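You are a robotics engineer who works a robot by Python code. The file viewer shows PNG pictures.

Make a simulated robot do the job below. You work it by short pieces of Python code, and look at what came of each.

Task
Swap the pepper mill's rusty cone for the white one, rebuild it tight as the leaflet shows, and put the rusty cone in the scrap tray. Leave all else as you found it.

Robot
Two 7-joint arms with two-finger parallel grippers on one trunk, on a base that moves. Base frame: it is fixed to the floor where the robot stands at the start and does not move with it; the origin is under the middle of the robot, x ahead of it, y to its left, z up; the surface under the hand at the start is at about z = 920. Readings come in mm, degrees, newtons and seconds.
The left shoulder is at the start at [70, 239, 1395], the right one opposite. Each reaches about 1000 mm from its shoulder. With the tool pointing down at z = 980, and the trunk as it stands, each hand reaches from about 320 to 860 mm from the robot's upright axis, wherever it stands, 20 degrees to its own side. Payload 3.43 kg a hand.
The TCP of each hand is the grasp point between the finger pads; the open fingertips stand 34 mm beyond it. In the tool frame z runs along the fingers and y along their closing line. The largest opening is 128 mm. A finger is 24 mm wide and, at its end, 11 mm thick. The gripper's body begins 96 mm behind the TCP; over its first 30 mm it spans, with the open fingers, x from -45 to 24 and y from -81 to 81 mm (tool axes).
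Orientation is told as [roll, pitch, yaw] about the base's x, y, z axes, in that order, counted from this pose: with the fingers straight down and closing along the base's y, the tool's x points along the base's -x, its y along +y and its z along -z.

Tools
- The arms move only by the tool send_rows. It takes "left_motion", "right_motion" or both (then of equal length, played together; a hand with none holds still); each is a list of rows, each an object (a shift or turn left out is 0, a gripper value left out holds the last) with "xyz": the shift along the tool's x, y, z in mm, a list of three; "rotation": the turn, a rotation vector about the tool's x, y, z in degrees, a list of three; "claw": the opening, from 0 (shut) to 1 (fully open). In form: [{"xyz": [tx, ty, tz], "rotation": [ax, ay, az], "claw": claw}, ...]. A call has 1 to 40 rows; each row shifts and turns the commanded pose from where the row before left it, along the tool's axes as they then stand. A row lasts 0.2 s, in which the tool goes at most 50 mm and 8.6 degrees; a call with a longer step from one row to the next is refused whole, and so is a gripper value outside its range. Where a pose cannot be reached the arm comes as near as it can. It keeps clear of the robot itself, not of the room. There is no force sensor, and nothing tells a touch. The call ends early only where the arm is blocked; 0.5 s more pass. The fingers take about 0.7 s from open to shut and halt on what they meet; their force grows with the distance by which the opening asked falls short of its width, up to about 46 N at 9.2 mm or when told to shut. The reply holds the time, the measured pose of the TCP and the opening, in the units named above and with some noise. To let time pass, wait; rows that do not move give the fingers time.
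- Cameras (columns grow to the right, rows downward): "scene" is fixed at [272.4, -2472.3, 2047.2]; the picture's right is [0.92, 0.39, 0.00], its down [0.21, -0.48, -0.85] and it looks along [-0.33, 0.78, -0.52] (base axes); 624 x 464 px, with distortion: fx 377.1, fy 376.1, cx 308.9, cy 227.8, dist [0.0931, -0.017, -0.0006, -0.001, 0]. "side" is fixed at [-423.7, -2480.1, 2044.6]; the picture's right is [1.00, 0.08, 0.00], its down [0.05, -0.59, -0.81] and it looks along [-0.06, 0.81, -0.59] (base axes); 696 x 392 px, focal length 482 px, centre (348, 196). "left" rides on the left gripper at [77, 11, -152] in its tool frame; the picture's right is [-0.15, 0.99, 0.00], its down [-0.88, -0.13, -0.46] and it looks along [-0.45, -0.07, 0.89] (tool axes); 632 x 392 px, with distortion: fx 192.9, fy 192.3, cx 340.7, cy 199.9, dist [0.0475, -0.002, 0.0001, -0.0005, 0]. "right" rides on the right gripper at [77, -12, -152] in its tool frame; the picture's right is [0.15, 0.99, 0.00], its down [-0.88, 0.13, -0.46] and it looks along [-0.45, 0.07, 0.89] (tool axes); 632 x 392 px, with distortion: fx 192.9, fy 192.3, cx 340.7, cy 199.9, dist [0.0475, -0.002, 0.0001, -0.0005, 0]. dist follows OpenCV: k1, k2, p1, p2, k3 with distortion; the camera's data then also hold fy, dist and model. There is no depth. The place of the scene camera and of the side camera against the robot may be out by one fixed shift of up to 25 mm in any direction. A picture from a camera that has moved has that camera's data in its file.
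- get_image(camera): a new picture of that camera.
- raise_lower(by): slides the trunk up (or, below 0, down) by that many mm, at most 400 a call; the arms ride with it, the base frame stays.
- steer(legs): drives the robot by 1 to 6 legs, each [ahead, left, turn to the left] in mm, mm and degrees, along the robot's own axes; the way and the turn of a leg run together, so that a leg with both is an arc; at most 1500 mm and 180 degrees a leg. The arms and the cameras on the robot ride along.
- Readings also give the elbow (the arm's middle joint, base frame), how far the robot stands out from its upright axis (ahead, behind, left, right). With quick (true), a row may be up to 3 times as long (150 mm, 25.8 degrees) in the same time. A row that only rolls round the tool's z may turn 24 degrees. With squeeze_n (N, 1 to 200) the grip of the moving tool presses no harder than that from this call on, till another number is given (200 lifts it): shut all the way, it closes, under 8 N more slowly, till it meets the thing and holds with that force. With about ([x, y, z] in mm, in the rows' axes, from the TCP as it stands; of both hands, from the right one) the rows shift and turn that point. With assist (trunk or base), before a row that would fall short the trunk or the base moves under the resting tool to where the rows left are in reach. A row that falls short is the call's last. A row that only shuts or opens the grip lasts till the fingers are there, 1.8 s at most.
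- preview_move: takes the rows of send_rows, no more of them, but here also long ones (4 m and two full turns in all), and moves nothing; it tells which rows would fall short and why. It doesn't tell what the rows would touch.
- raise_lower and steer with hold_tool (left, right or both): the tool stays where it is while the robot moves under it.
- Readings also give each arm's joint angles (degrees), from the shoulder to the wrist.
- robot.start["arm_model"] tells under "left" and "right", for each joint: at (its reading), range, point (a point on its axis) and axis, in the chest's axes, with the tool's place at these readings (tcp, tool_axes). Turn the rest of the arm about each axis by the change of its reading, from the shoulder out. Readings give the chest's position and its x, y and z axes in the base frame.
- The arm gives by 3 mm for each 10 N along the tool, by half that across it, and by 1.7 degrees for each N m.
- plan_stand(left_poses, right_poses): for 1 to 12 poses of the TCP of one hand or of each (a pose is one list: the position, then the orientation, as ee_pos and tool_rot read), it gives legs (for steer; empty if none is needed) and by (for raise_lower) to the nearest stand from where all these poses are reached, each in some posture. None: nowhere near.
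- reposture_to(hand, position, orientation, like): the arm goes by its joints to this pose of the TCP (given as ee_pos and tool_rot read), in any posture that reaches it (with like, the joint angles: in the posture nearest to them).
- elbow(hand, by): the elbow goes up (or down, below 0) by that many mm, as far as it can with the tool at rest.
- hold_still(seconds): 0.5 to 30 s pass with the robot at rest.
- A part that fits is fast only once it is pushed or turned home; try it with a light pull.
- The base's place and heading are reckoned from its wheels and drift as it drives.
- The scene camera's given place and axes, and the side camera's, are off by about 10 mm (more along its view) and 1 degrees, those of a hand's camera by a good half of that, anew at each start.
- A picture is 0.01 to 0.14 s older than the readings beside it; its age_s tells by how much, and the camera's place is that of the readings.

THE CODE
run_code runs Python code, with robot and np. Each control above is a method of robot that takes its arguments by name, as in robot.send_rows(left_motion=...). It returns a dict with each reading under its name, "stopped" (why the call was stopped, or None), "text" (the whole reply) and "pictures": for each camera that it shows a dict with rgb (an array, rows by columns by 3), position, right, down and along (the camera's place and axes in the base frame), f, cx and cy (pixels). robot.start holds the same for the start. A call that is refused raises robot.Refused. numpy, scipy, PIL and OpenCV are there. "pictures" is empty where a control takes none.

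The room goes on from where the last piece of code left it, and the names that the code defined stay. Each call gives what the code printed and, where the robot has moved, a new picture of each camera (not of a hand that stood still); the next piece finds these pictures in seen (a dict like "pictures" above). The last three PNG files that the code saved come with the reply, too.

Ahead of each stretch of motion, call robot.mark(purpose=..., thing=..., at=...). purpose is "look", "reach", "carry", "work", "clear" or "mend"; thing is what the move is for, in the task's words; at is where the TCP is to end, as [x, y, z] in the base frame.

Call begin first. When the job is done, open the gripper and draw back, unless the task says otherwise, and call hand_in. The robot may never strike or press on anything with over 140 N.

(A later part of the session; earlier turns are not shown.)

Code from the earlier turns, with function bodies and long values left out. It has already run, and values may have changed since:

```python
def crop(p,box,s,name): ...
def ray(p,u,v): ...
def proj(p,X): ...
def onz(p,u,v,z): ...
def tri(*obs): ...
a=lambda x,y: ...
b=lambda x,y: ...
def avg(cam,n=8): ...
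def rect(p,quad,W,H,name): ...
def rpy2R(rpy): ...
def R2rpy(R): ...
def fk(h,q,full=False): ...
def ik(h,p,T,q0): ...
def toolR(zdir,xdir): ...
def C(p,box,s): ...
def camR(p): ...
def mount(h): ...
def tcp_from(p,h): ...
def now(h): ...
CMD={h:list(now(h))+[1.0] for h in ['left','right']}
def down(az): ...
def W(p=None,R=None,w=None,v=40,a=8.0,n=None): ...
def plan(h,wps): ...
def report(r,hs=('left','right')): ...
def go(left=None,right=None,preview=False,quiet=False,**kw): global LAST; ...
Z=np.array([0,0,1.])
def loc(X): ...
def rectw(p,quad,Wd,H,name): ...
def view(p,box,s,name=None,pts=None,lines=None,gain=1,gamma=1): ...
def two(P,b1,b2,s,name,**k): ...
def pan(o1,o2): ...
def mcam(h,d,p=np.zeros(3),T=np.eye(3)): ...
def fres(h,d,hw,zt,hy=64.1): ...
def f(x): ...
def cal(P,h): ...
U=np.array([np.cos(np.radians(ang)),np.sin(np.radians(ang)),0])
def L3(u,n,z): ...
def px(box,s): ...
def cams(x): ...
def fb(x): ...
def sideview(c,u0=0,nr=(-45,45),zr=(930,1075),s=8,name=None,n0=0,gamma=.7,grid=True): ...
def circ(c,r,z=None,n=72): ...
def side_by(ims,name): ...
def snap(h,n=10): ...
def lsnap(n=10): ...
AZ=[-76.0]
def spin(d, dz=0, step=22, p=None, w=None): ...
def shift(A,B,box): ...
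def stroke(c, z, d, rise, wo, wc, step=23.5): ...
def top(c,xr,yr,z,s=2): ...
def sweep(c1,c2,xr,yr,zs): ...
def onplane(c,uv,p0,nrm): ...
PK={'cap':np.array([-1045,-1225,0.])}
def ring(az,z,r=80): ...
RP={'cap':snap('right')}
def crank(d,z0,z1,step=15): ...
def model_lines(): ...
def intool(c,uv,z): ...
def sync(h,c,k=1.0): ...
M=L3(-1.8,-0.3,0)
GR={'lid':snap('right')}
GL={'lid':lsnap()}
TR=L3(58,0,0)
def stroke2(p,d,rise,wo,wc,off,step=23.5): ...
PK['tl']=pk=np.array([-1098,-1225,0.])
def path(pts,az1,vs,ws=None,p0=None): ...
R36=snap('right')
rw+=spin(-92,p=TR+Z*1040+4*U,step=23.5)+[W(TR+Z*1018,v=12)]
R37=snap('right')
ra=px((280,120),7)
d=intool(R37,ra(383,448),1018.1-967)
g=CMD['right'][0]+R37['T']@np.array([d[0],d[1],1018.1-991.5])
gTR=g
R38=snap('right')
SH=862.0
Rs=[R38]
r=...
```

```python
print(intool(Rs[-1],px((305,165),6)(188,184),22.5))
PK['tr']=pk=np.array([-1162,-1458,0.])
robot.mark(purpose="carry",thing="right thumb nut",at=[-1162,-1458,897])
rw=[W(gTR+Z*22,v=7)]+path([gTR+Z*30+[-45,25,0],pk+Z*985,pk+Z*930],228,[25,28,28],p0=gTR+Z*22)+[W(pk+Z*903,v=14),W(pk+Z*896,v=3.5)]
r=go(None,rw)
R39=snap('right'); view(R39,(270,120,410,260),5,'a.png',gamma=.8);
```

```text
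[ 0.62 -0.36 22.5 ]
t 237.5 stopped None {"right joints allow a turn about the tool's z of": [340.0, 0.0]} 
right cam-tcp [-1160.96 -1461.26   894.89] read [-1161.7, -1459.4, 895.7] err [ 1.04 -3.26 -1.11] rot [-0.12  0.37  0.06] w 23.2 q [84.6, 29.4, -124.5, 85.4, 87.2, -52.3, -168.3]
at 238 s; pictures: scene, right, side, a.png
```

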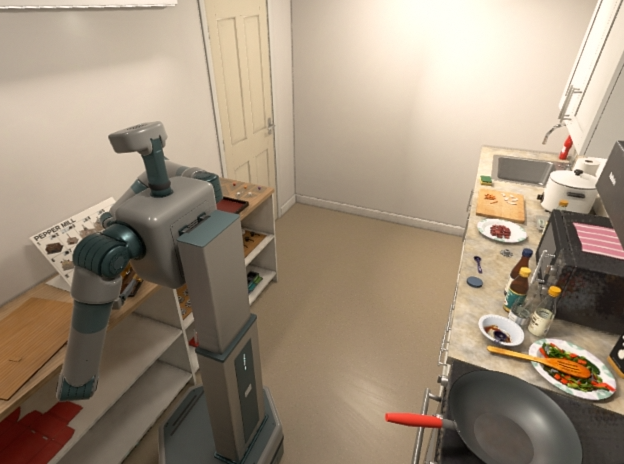

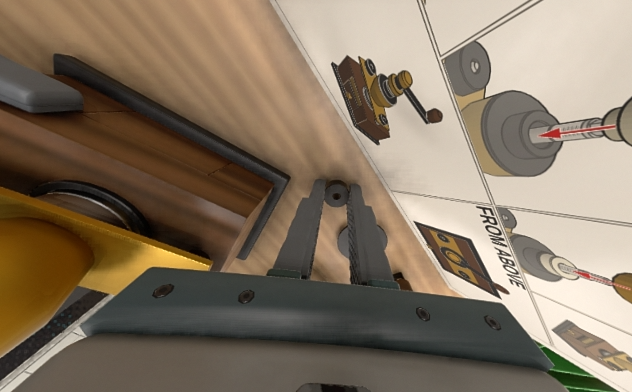

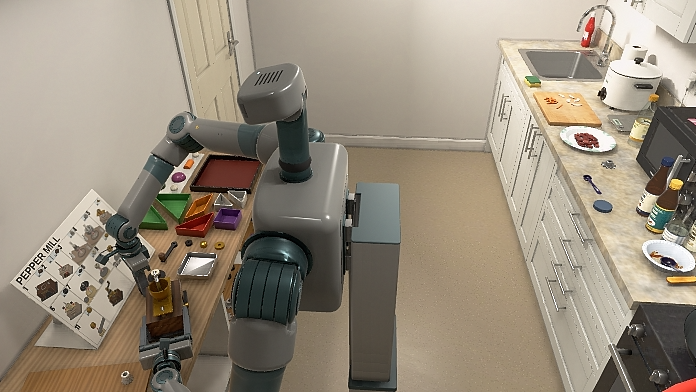

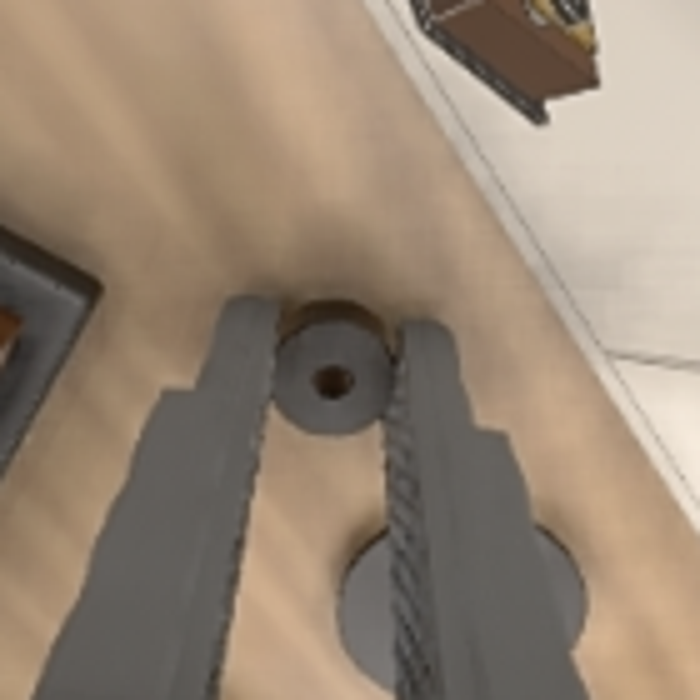

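```python
r=go(None,[W(w=36),W(pk+Z*950,v=26)],quiet=True)
RP['tr']=snap('right')
M=L3(0,0.7,0)
robot.mark(purpose="reach",thing="hopper",at=L3(0,0,1045).round().tolist())
r=go(None,path([L3(60,-85,1040),L3(5,-55,1052),L3(0,0,1048)],205.3,[40,28,20],ws=[60,74,74]))
R40=snap('right'); L40=lsnap()
side_by([view(R40,(250,110,430,240),7,gamma=.8,lines=[circ(M,28.5,997.5),circ(L3(58,0,0),2.5,968),circ(L3(-58,0,0),2.5,968)]),sideview(L40,zr=(930,1065),s=7)],'a.png')
```

```text
t 242.1 stopped None {"right joints allow a turn about the tool's z of": [290.0, -50.0]} 
right cam-tcp [-1044.73 -1549.56  1047.4 ] read [-1046.1, -1548.5, 1047.0] err [ 2.51 -1.32 -0.6 ] rot [-0.21  0.13  0.26] w 74.2 q [100.6, 27.9, -122.8, 116.4, 85.8, -60.9, -117.5]
at 242 s; pictures: scene, right, side, a.png
```

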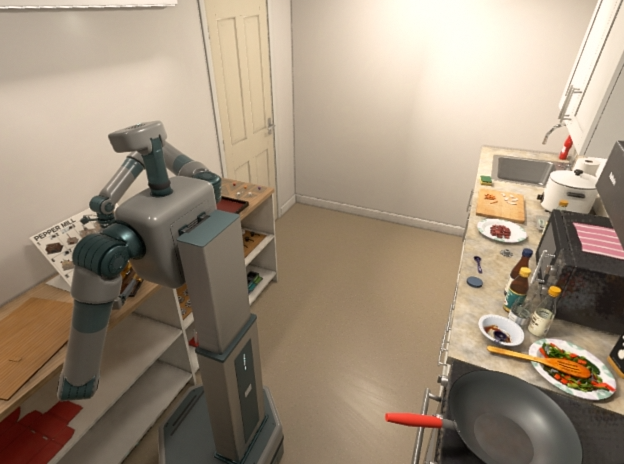

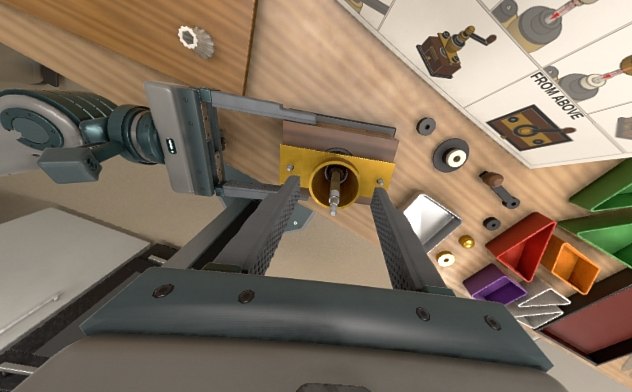

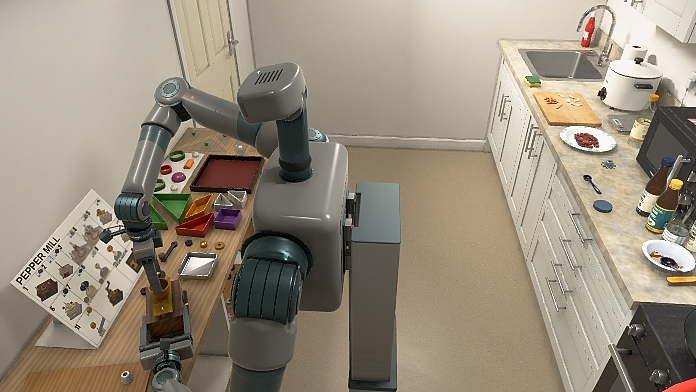

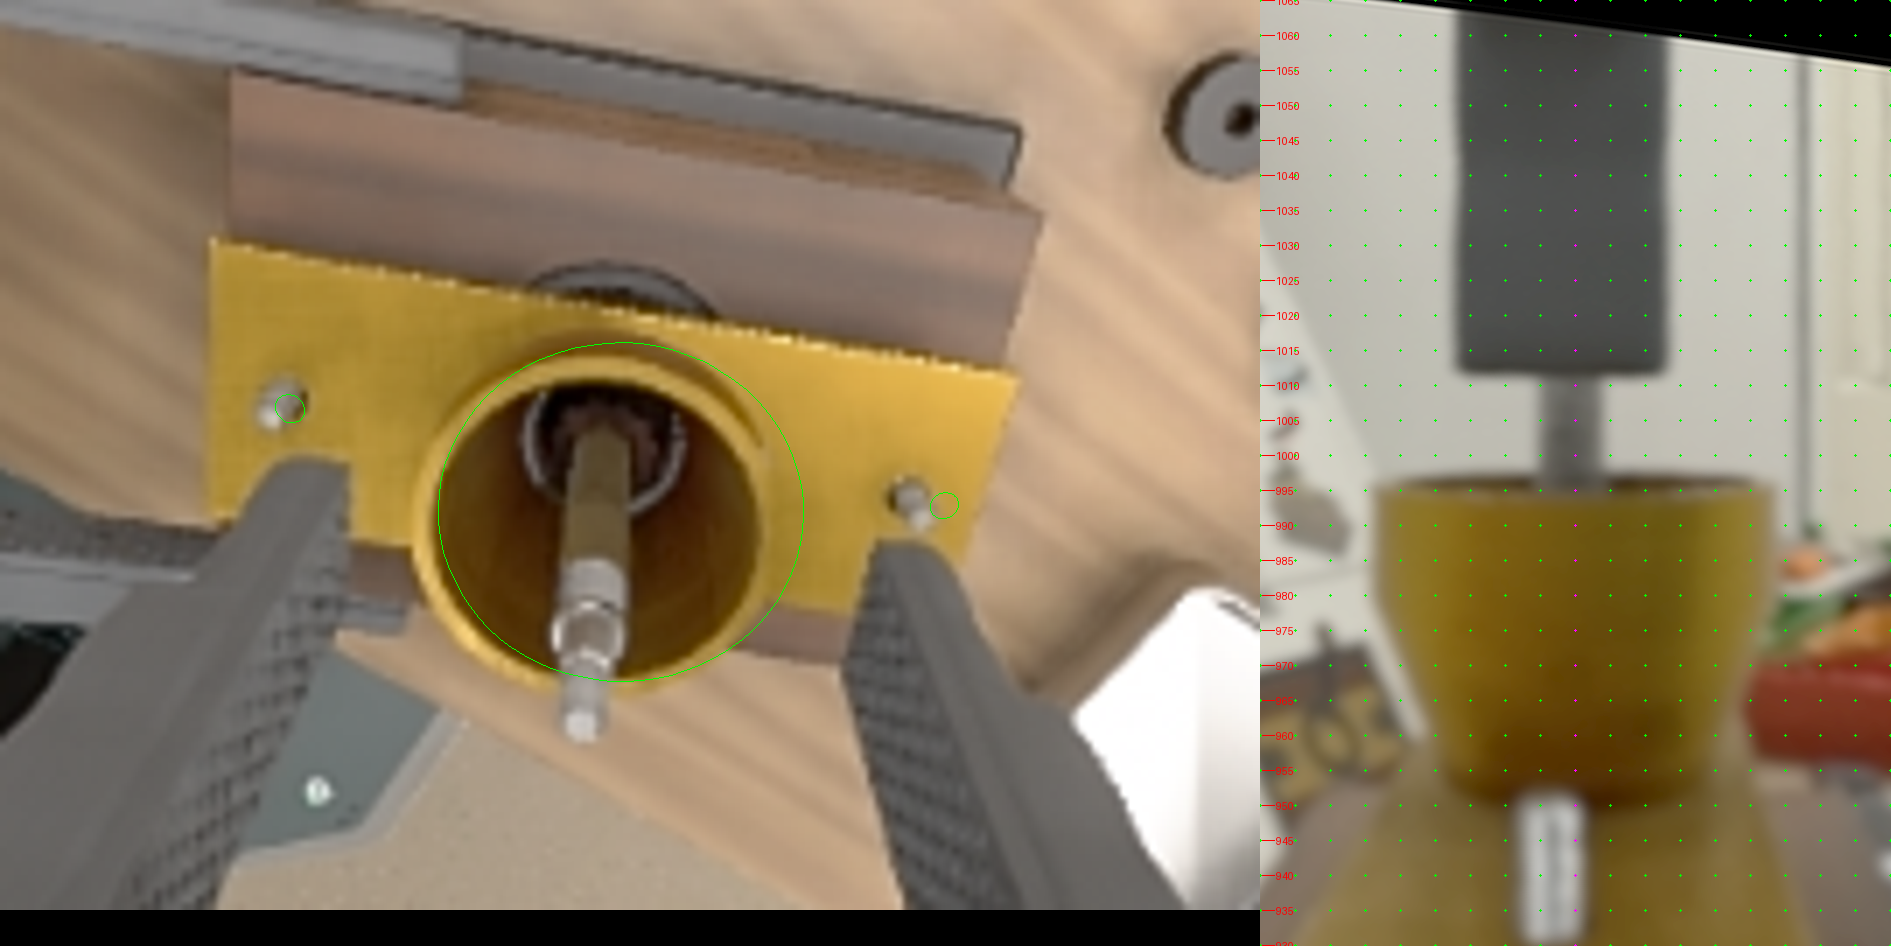

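```python
ra=px((250,110),7)
d=intool(R40,ra(596,524),50.2); print(d, intool(R40,ra(270,417),79.2), intool(R40,ra(920,515),79.2))
g=CMD['right'][0]+R40['T']@np.array([d[0],d[1],1047.2-1013]); print(loc(g)); gH=g
robot.mark(purpose="reach",thing="hopper",at=g.round().tolist())
r=go(None,[W(g+14*Z,w=70,v=11),W(g,w=64,v=7),W(w=42),W(n=1)],quiet=True); print(r['right_gripper_width'])
GR['hop']=snap('right'); GL['hop']=lsnap()
robot.mark(purpose="carry",thing="hopper",at=L3(-45,-112,923).round().tolist())
r=go(None,[W(g+6*Z,v=2.5),W(g+22*Z,v=6)])
R41=snap('right'); L41=lsnap()
side_by([view(GR['hop'],(250,140,430,250),5,gamma=.8),view(R41,(250,140,430,250),5,gamma=.8)],'a.png')
side_by([sideview(L41,zr=(915,1030),s=7),sideview(L41,u0=-58,zr=(915,1030),s=7)],'b.png')
```

```text
[ 0.13 -2.22 50.2 ] [ -0.66 -59.65  79.2 ] [-1.63 55.86 79.2 ]
[  -2.31   -0.24 1013.81]
57.5
t 245.7 stopped None {"right joints allow a turn about the tool's z of": [290.0, -50.0]} 
right cam-tcp [-1047.24 -1551.14  1034.21] read [-1047.8, -1549.9, 1033.7] err [-0.77 -0.7  -1.59] rot [-0.06 -0.14  0.29] w 57.5 q [99.4, 27.2, -123.4, 115.1, 85.1, -60.1, -117.6]
at 246 s; pictures: scene, right, side, a.png, b.png
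```

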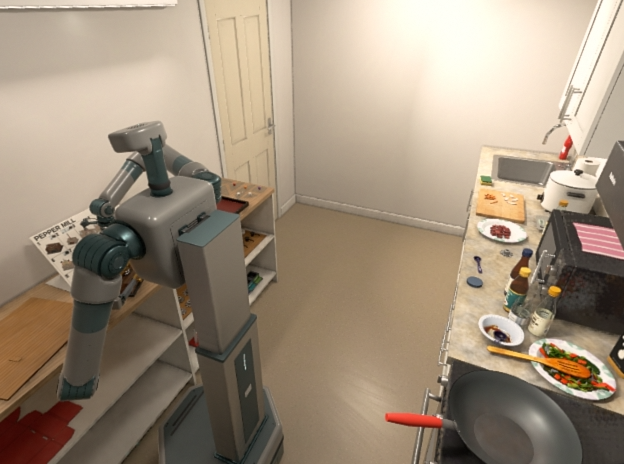

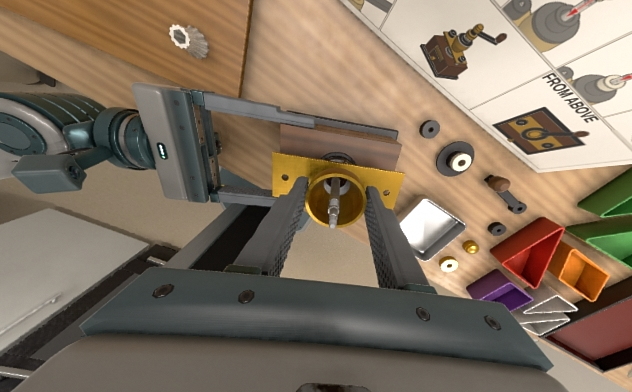

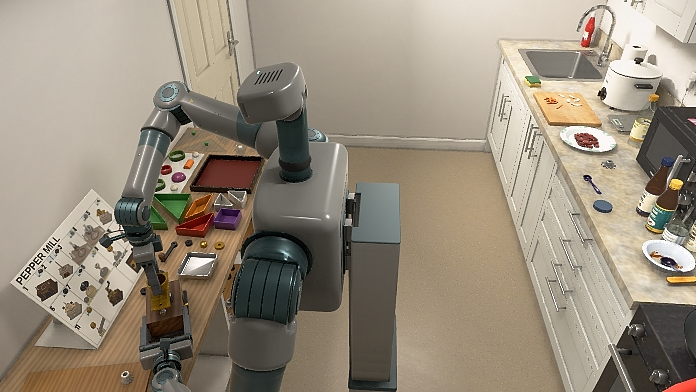

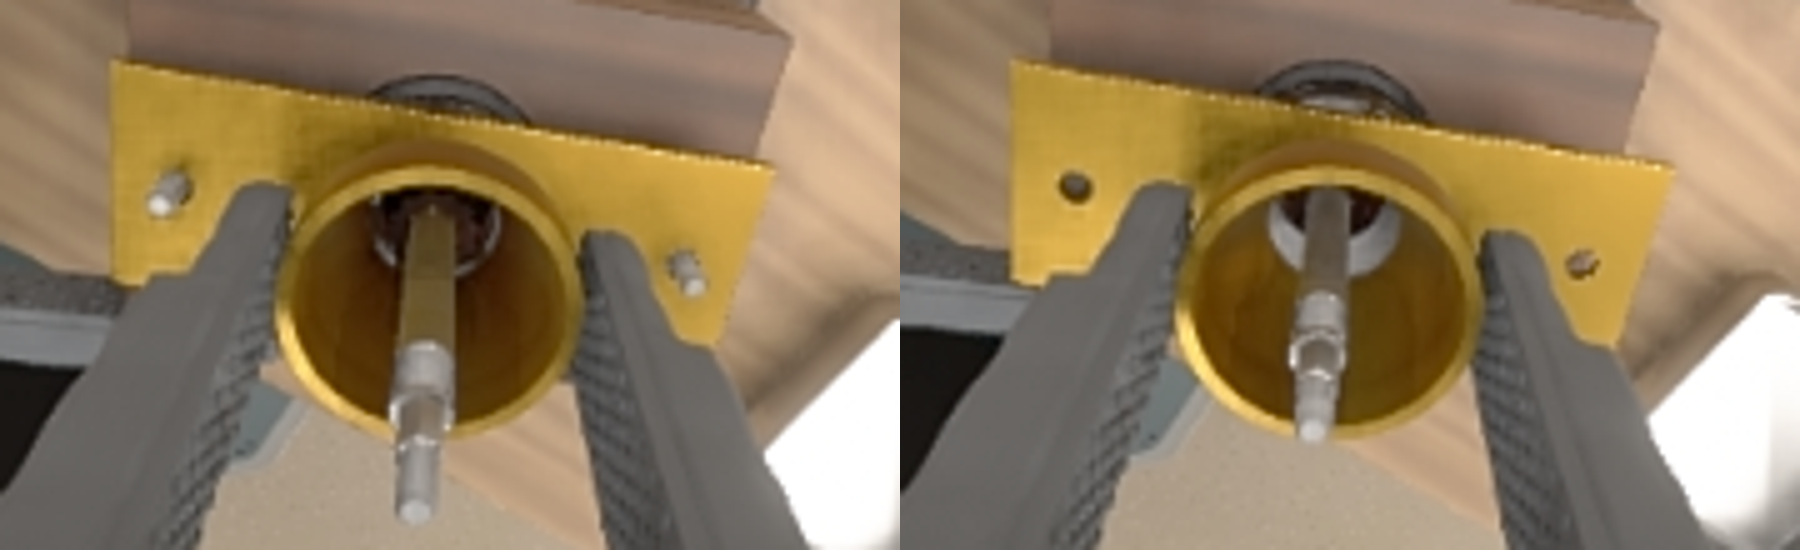

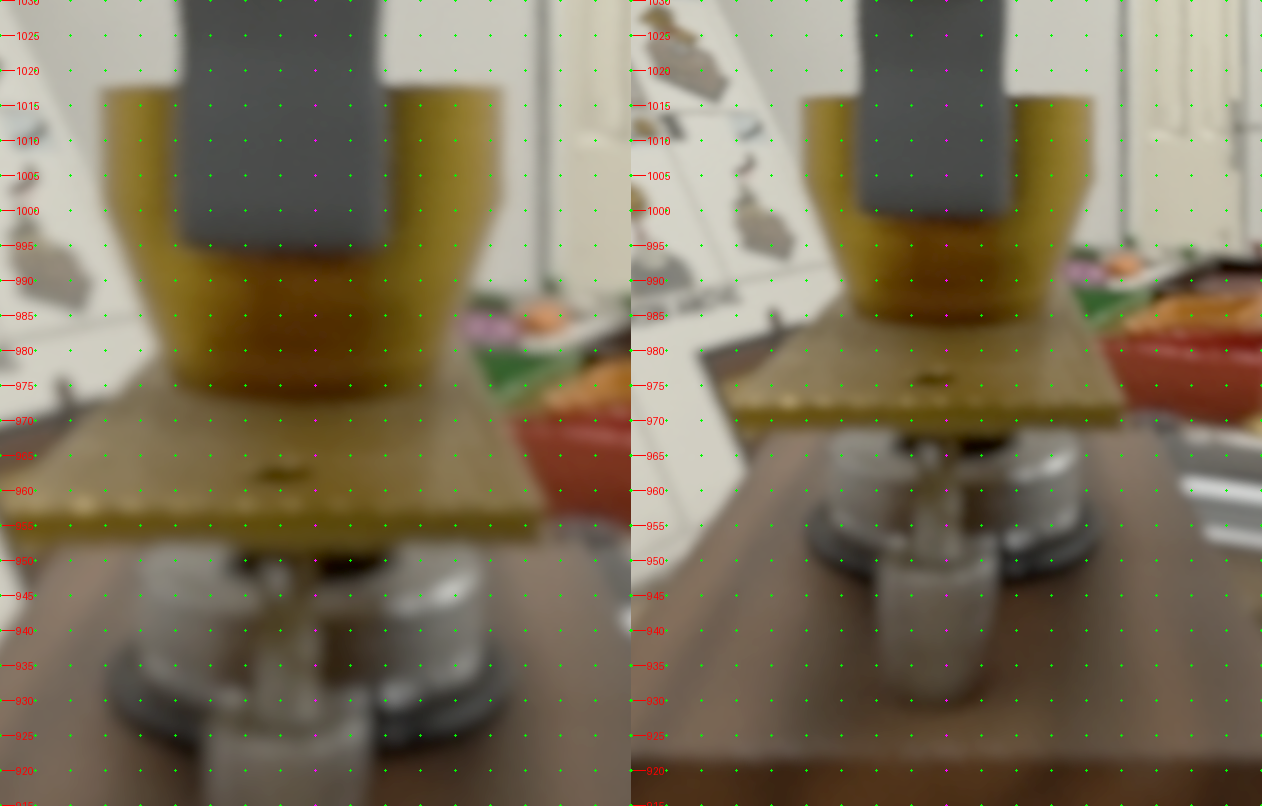

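```python
PK['hop']=pk=L3(-45,-112,0)
r=go(None,[W(g+60*Z,v=20),W(g+118*Z,v=30),W(L3(-25,-75,1130),v=30),W(pk+Z*1085,v=30),W(pk+Z*965,v=35),W(pk+Z*931,v=14),W(pk+Z*923.8,v=3.6)])
R42=snap('right'); L42=lsnap()
view(R42,(230,120,440,270),6,'a.png',gamma=.8)
side_by([sideview(L42,zr=(915,1065),s=7),view(L42,(290,110,390,200),10,gamma=.7)],'b.png')
```

```text
t 249.8 stopped None {"right joints allow a turn about the tool's z of": [300.0, -40.0]} 
right cam-tcp [-1128.46 -1639.13   922.64] read [-1128.8, -1636.7, 922.3] err [ 0.81 -2.33 -1.16] rot [-0.02 -0.13  0.27] w 57.5 q [86.2, 11.7, -123.0, 85.8, 88.2, -56.0, -128.6]
at 250 s; pictures: scene, right, side, a.png, b.png
```

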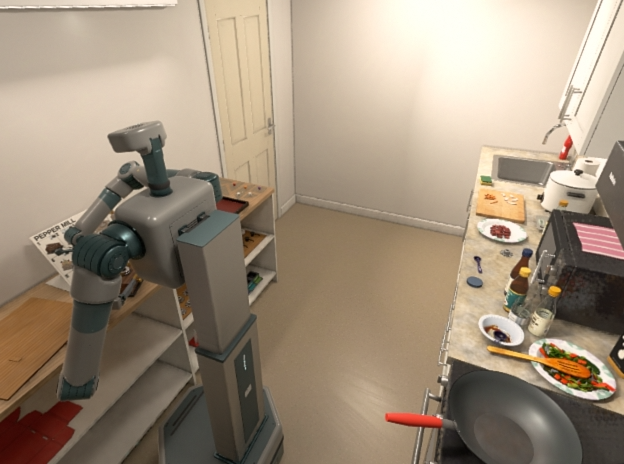

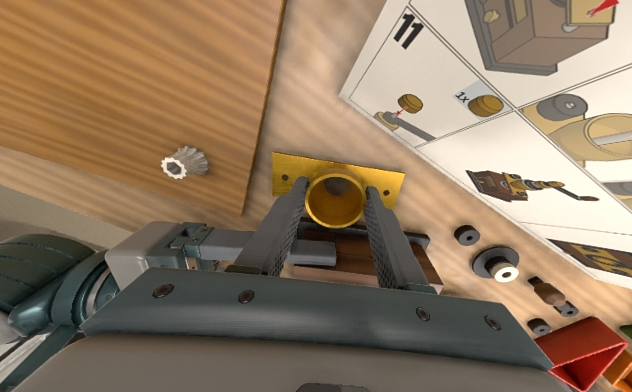

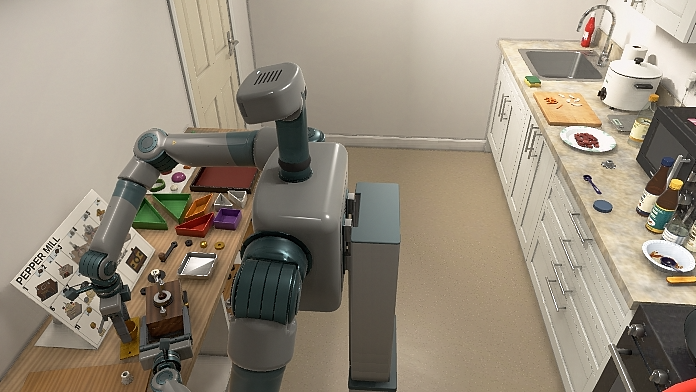

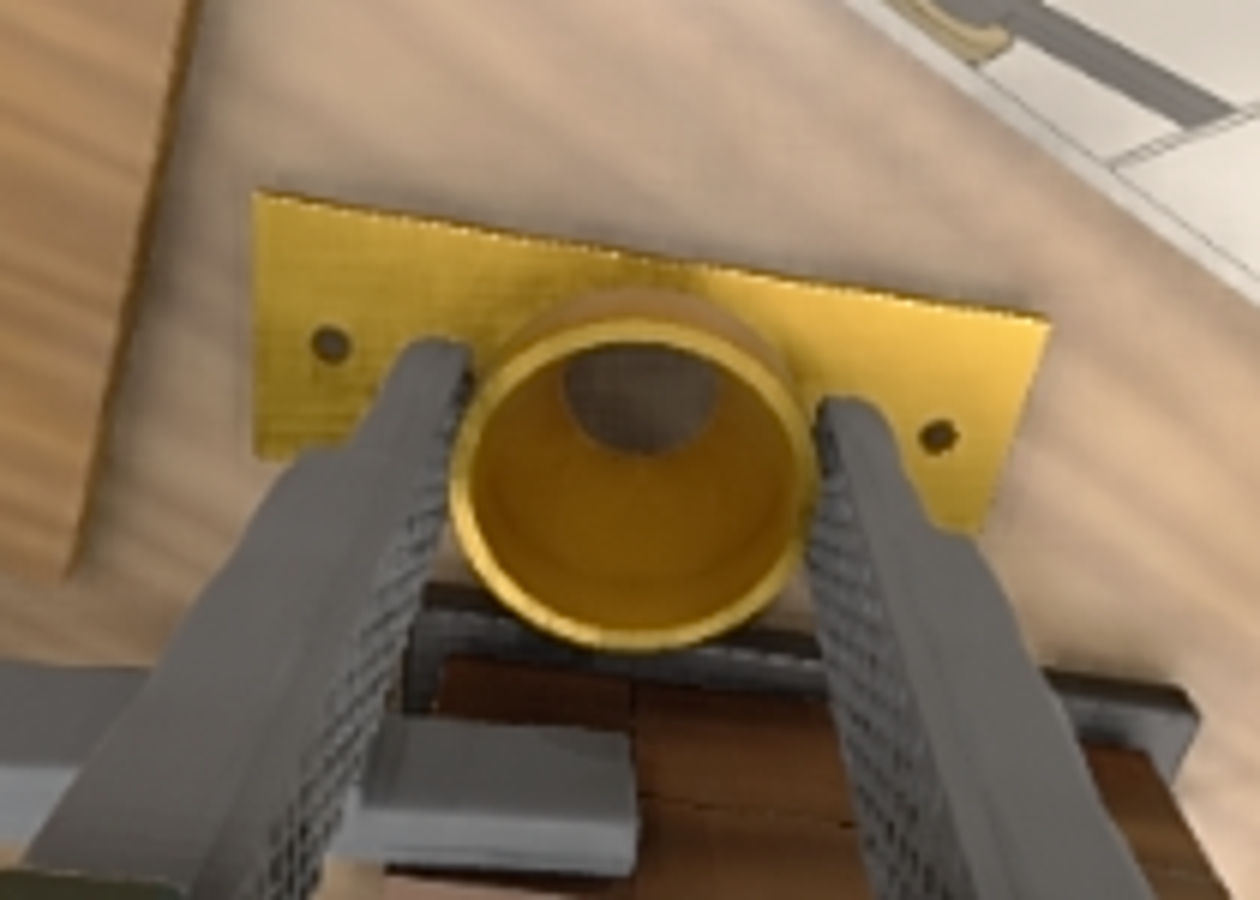

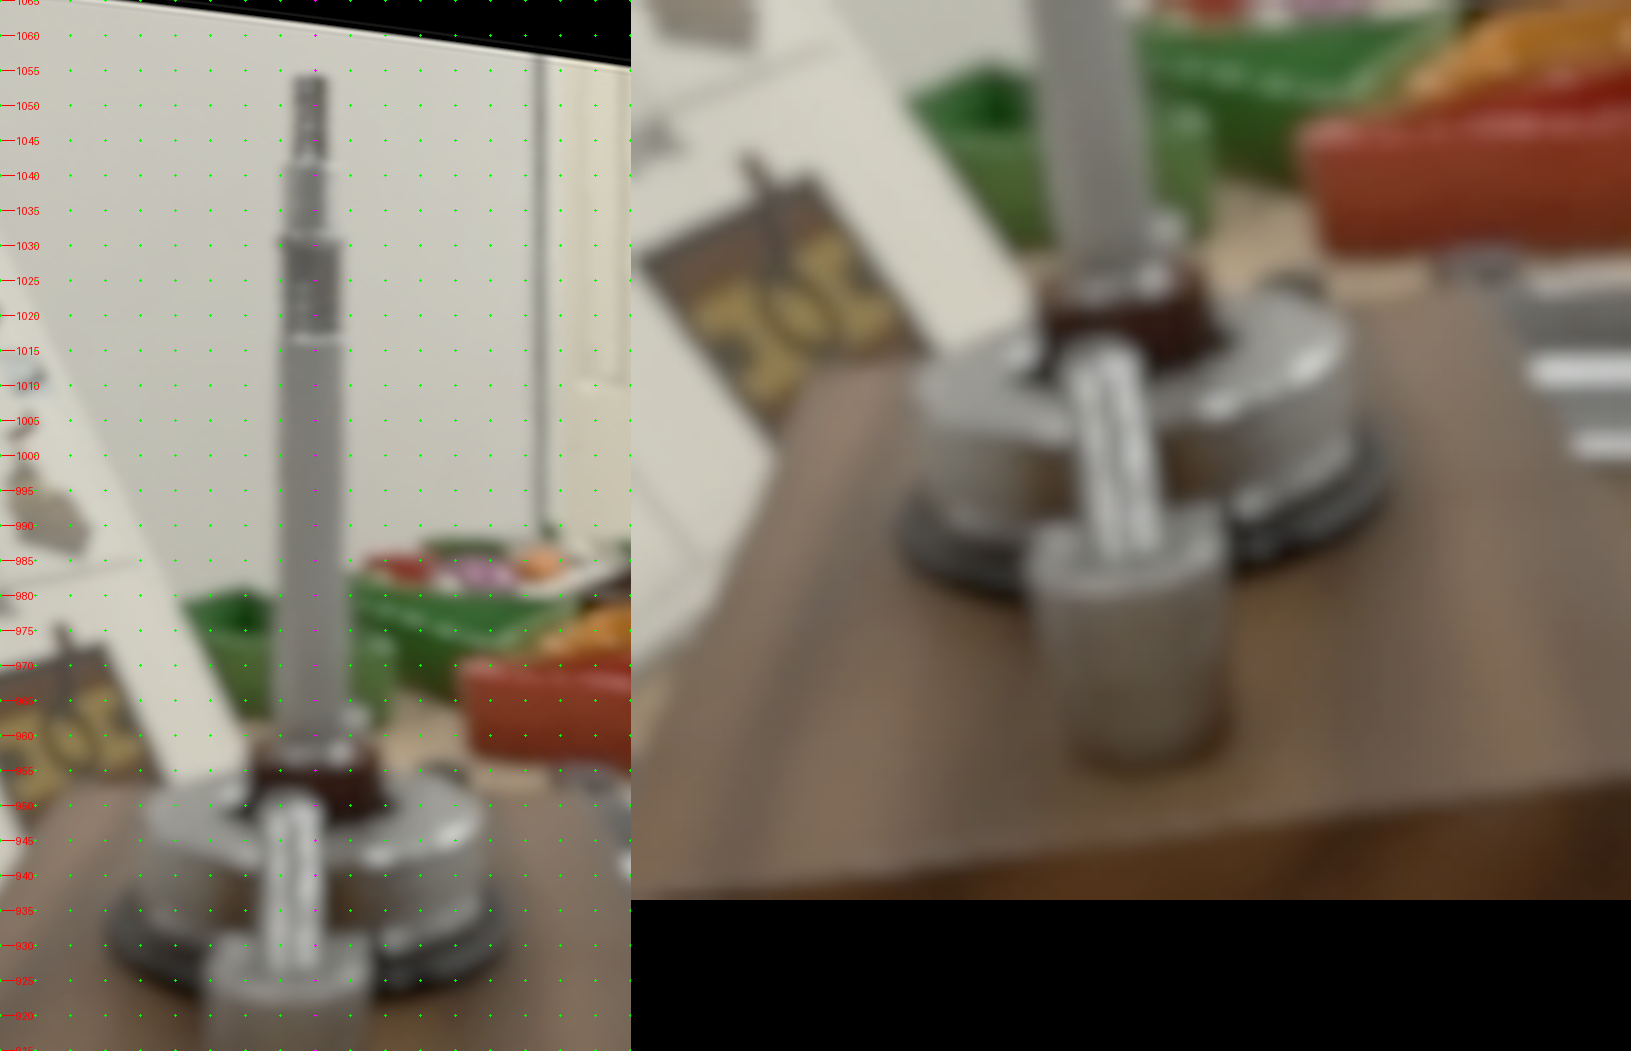

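```python
robot.mark(purpose="clear",thing="hopper",at=(pk+Z*975).round().tolist())
r=go(None,[W(w=72),W(pk+Z*975,v=26)],quiet=True)
RP['hop']=snap('right',16)
robot.mark(purpose="reach",thing="grinding ring",at=L3(0,0,1000).round().tolist())
r=go(None,[W(L3(-8,-75,1020),v=30,w=66),W(L3(-2.3,-25,1015),v=25),W(L3(-2.3,-0.2,1003),v=14)])
R43=snap('right',16); L43=lsnap()
side_by([view(R42,(150,135,220,190),12),view(RP['hop'],(170,110,260,190),10)],'b.png')
view(R43,(260,125,420,265),8,'a.png',gamma=.8,lines=[circ(L3(-2.3,0,0),24.3,950)]);
```

```text
t 253.5 stopped None {"right joints allow a turn about the tool's z of": [290.0, -50.0]} 
right cam-tcp [-1045.09 -1552.63  1002.61] read [-1045.6, -1550.5, 1001.6] err [ 1.35 -2.21 -0.39] rot [-0.13  0.08  0.1 ] w 66.3 q [97.1, 26.2, -125.4, 113.8, 82.0, -57.8, -116.3]
at 254 s; pictures: scene, right, side, b.png, a.png
```

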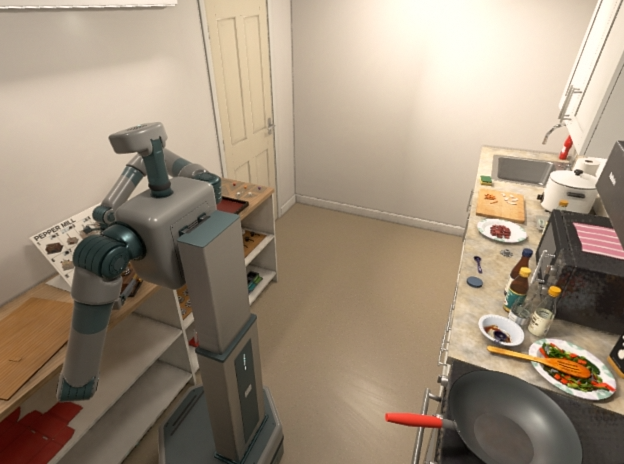

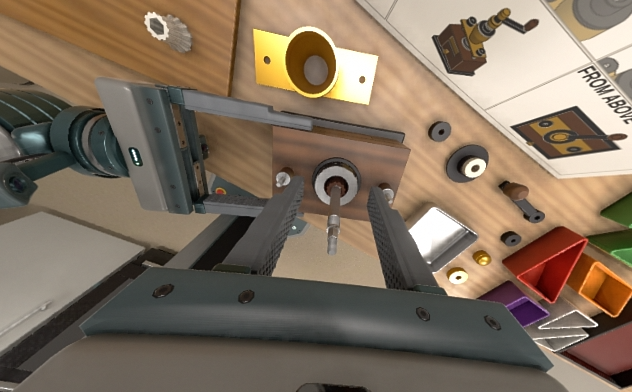

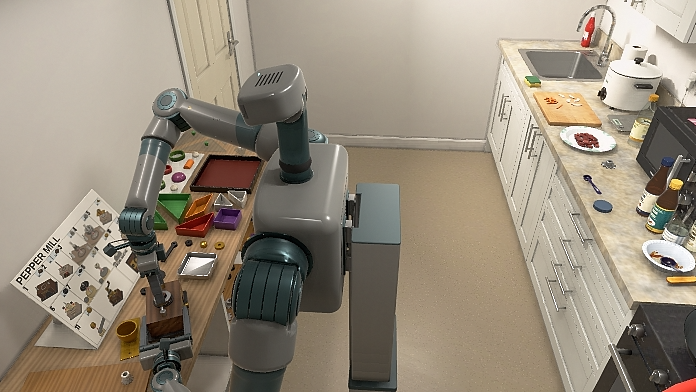

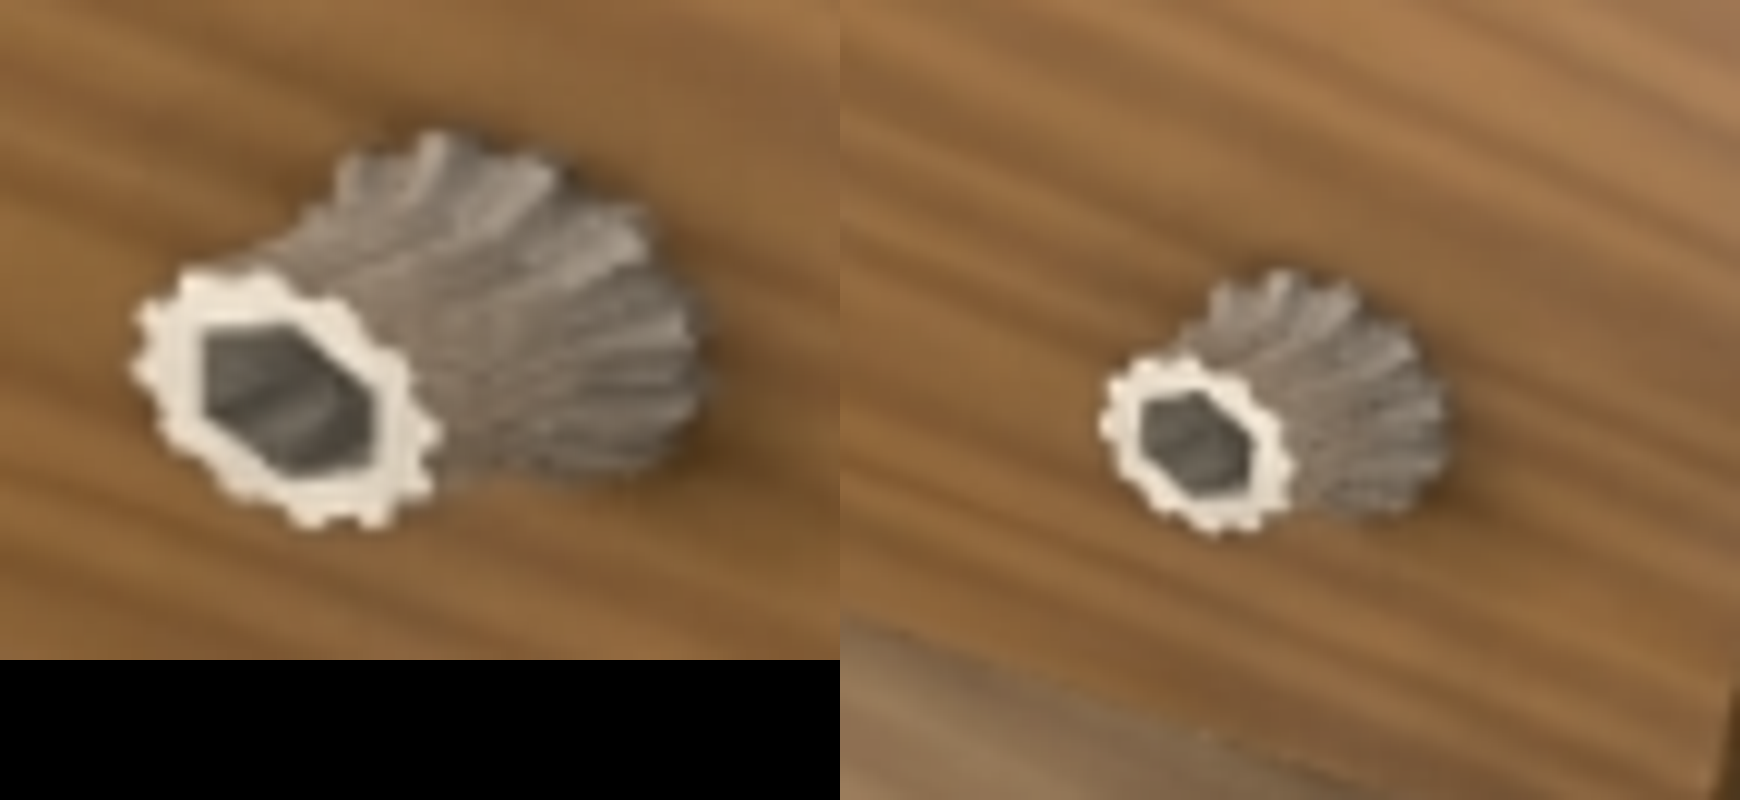

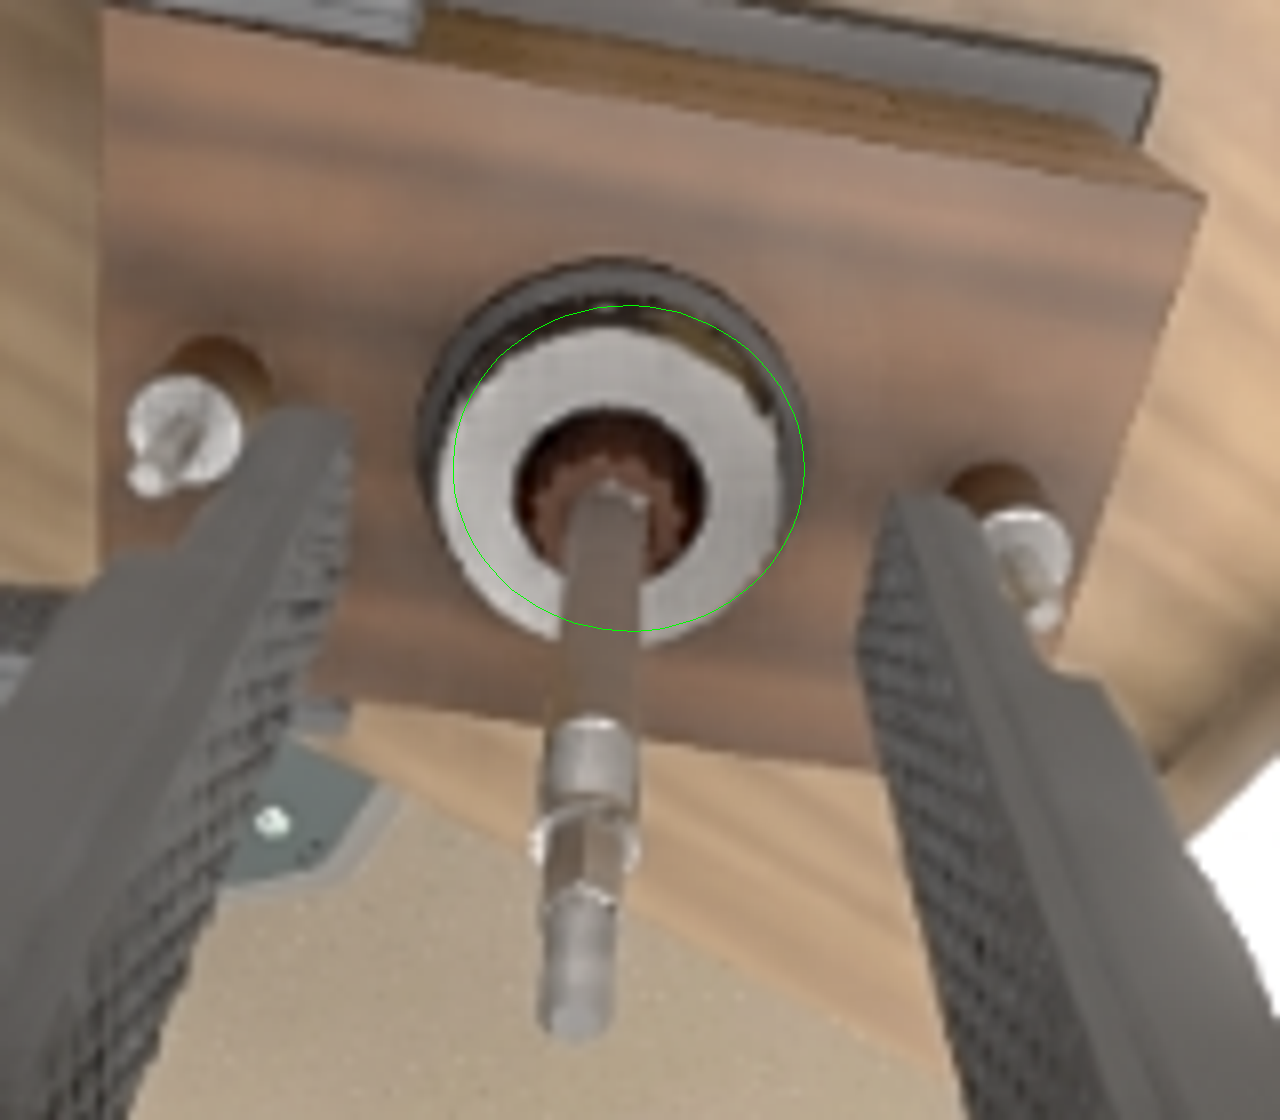

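```python
ra=px((260,125),8)
d=intool(R43,ra(611,487),1002.1-951.3); print(d,intool(R43,ra(611,490),1002.1-951.3),intool(R43,ra(149,480),1002.1-968),intool(R43,ra(1043,615),1002.1-968),intool(R43,ra(575,1015),1002.1-1056))
g=CMD['right'][0]+R43['T']@np.array([d[0],d[1],1002.1-972.8]); print(loc(g)); gR=g
robot.mark(purpose="reach",thing="grinding ring",at=g.round().tolist())
r=go(None,[W(g+14*Z,w=60,v=9),W(g,w=57,v=5),W(w=34),W(n=1)],quiet=True); print(r['right_gripper_width'])
GR['ring']=snap('right'); GL['ring']=lsnap()
robot.mark(purpose="carry",thing="grinding ring",at=[-975,-1425,901])
r=go(None,[W(g+6*Z,v=2.5),W(g+34*Z,v=8)])
R44=snap('right'); L44=lsnap()
side_by([view(GR['ring'],(280,140,400,260),6,gamma=.8),view(R44,(280,140,400,260),6,gamma=.8)],'a.png')
side_by([sideview(GL['ring'],zr=(915,1000),s=9),sideview(L44,zr=(915,1000),s=9)],'b.png')
```

```text
[-1.13 -0.7  50.8 ] [-1.57 -0.63 50.8 ] [ -1.85 -58.72  34.1 ] [-3.73 57.43 34.1 ] [ -1.38  -1.19 -53.9 ]
[ -3.04   0.86 973.7 ]
47.6
t 257.6 stopped None {"right joints allow a turn about the tool's z of": [290.0, -50.0]} 
right cam-tcp [-1044.4  -1552.2   1005.71] read [-1044.1, -1551.0, 1006.5] err [ 0.76 -1.57 -1.99] rot [-0.09 -0.07  0.12] w 47.6 q [97.4, 26.1, -125.3, 114.1, 82.6, -58.1, -116.4]
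at 258 s; pictures: scene, right, side, a.png, b.png
```

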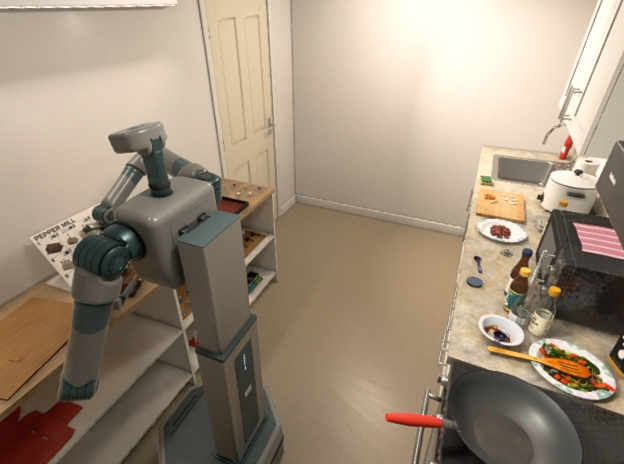

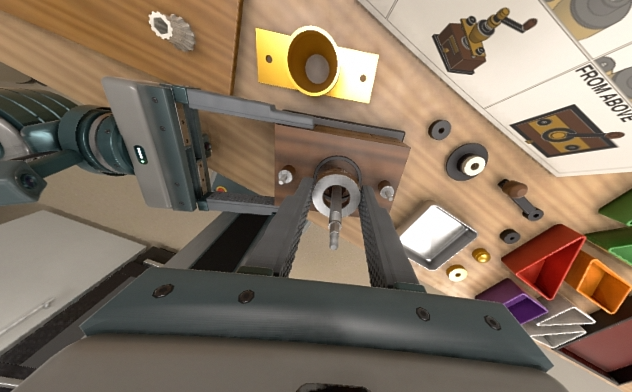

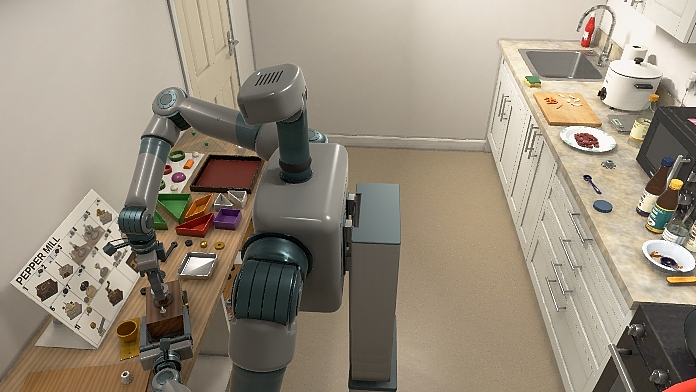

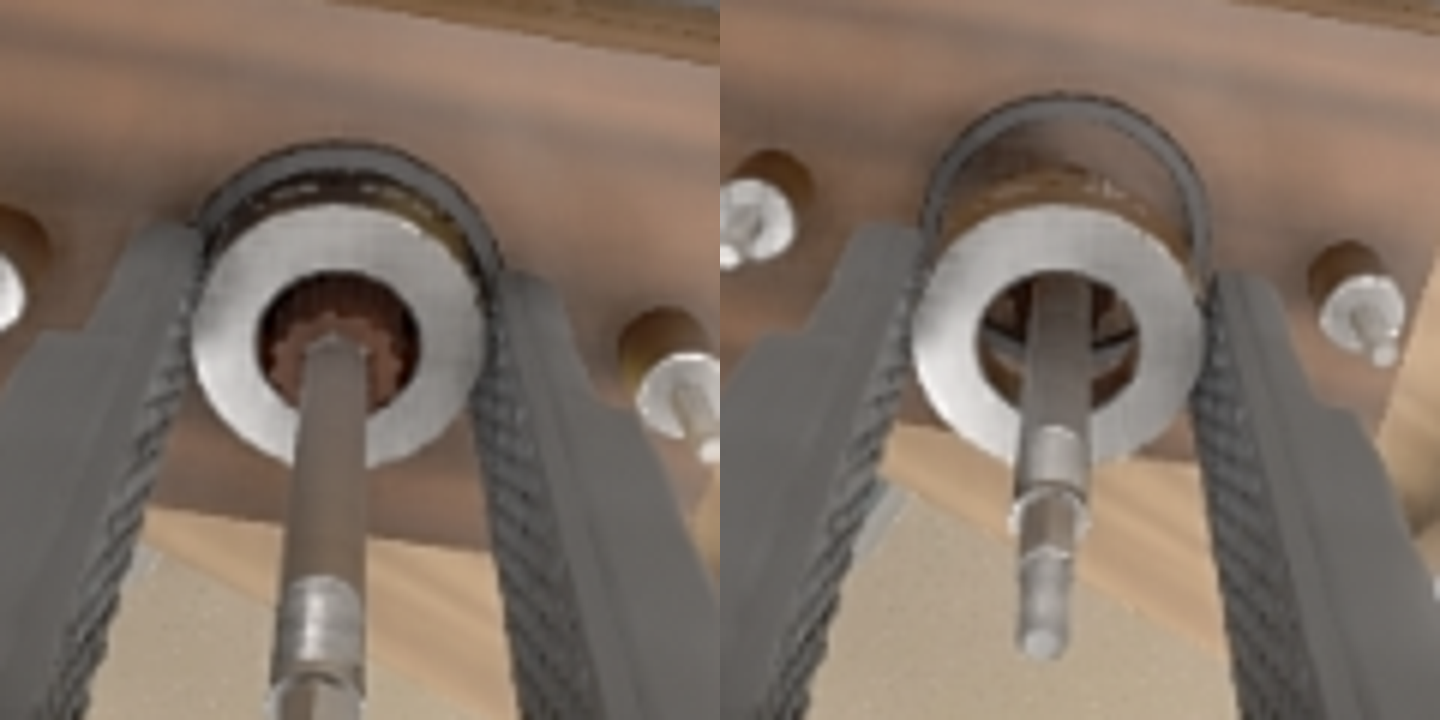

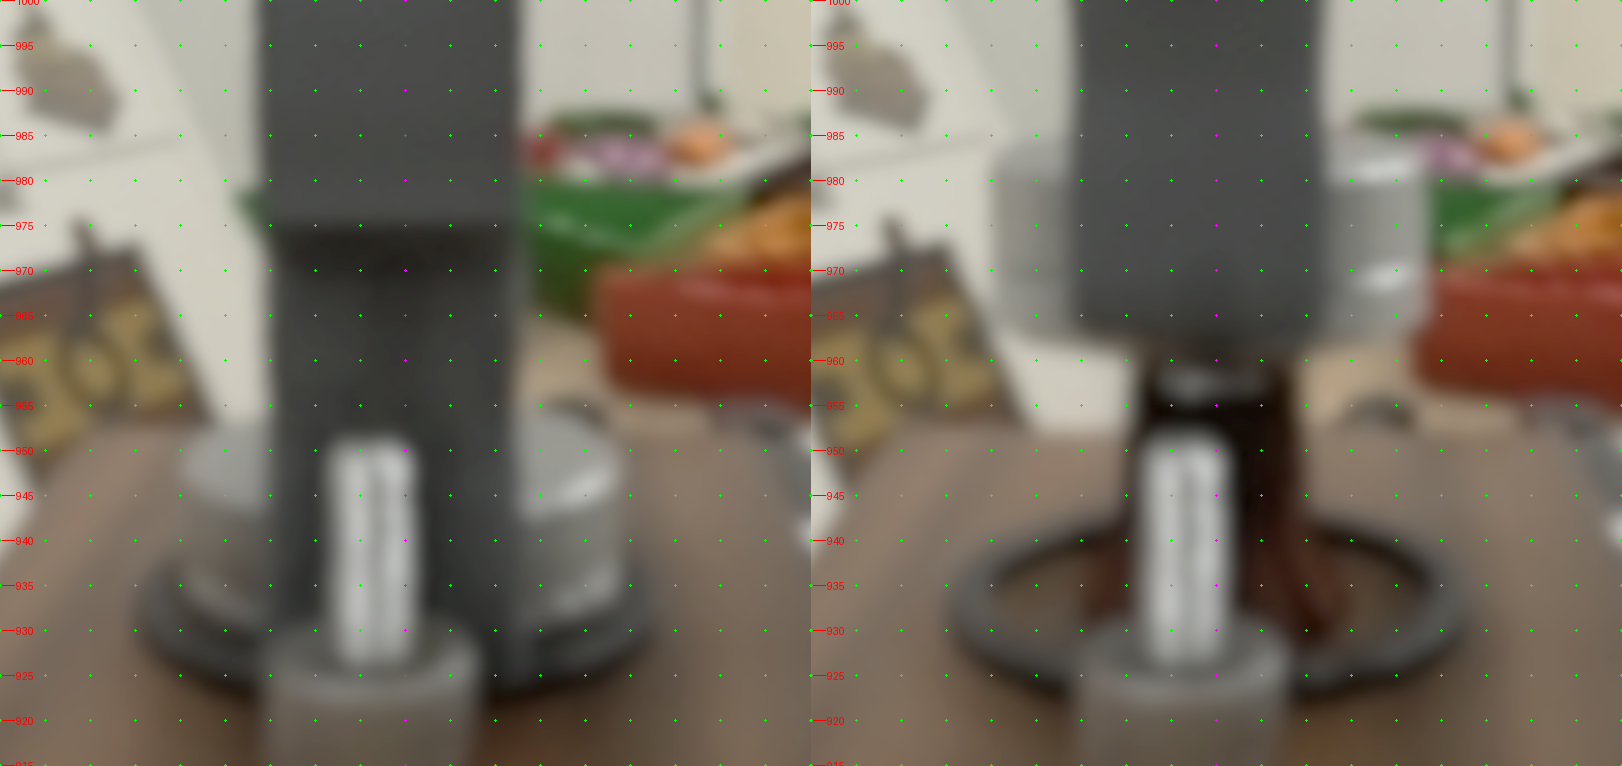

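```python
PK['ring']=pk=np.array([-978,-1428,0.])
rw=[W(g+80*Z,v=23),W(g+136*Z,v=28)]+path([pk+Z*1090+[-15,-25,0],pk+Z*1040,pk+Z*935],115.3,[22,26,27],p0=g+136*Z)+[W(pk+Z*909,v=13),W(pk+Z*902.5,v=3.3)]
r=go(None,rw)
R45=snap('right'); L45=lsnap()
view(R45,(230,110,440,270),5,'a.png',gamma=.8)
side_by([sideview(L45,zr=(915,1065),s=7),view(L45,(290,110,390,200),10,gamma=.6)],'b.png')
```

```text
t 262.1 stopped None {"right joints allow a turn about the tool's z of": [220.0, -150.0]} 
right cam-tcp [ -978.13 -1428.56   900.73] read [-979.0, -1428.7, 900.7] err [-0.13 -0.56 -1.77] rot [-0.13 -0.11  0.25] w 47.6 q [81.6, 44.2, -125.5, 119.5, 60.9, -58.6, -28.7]
at 262 s; pictures: scene, right, side, a.png, b.png
```

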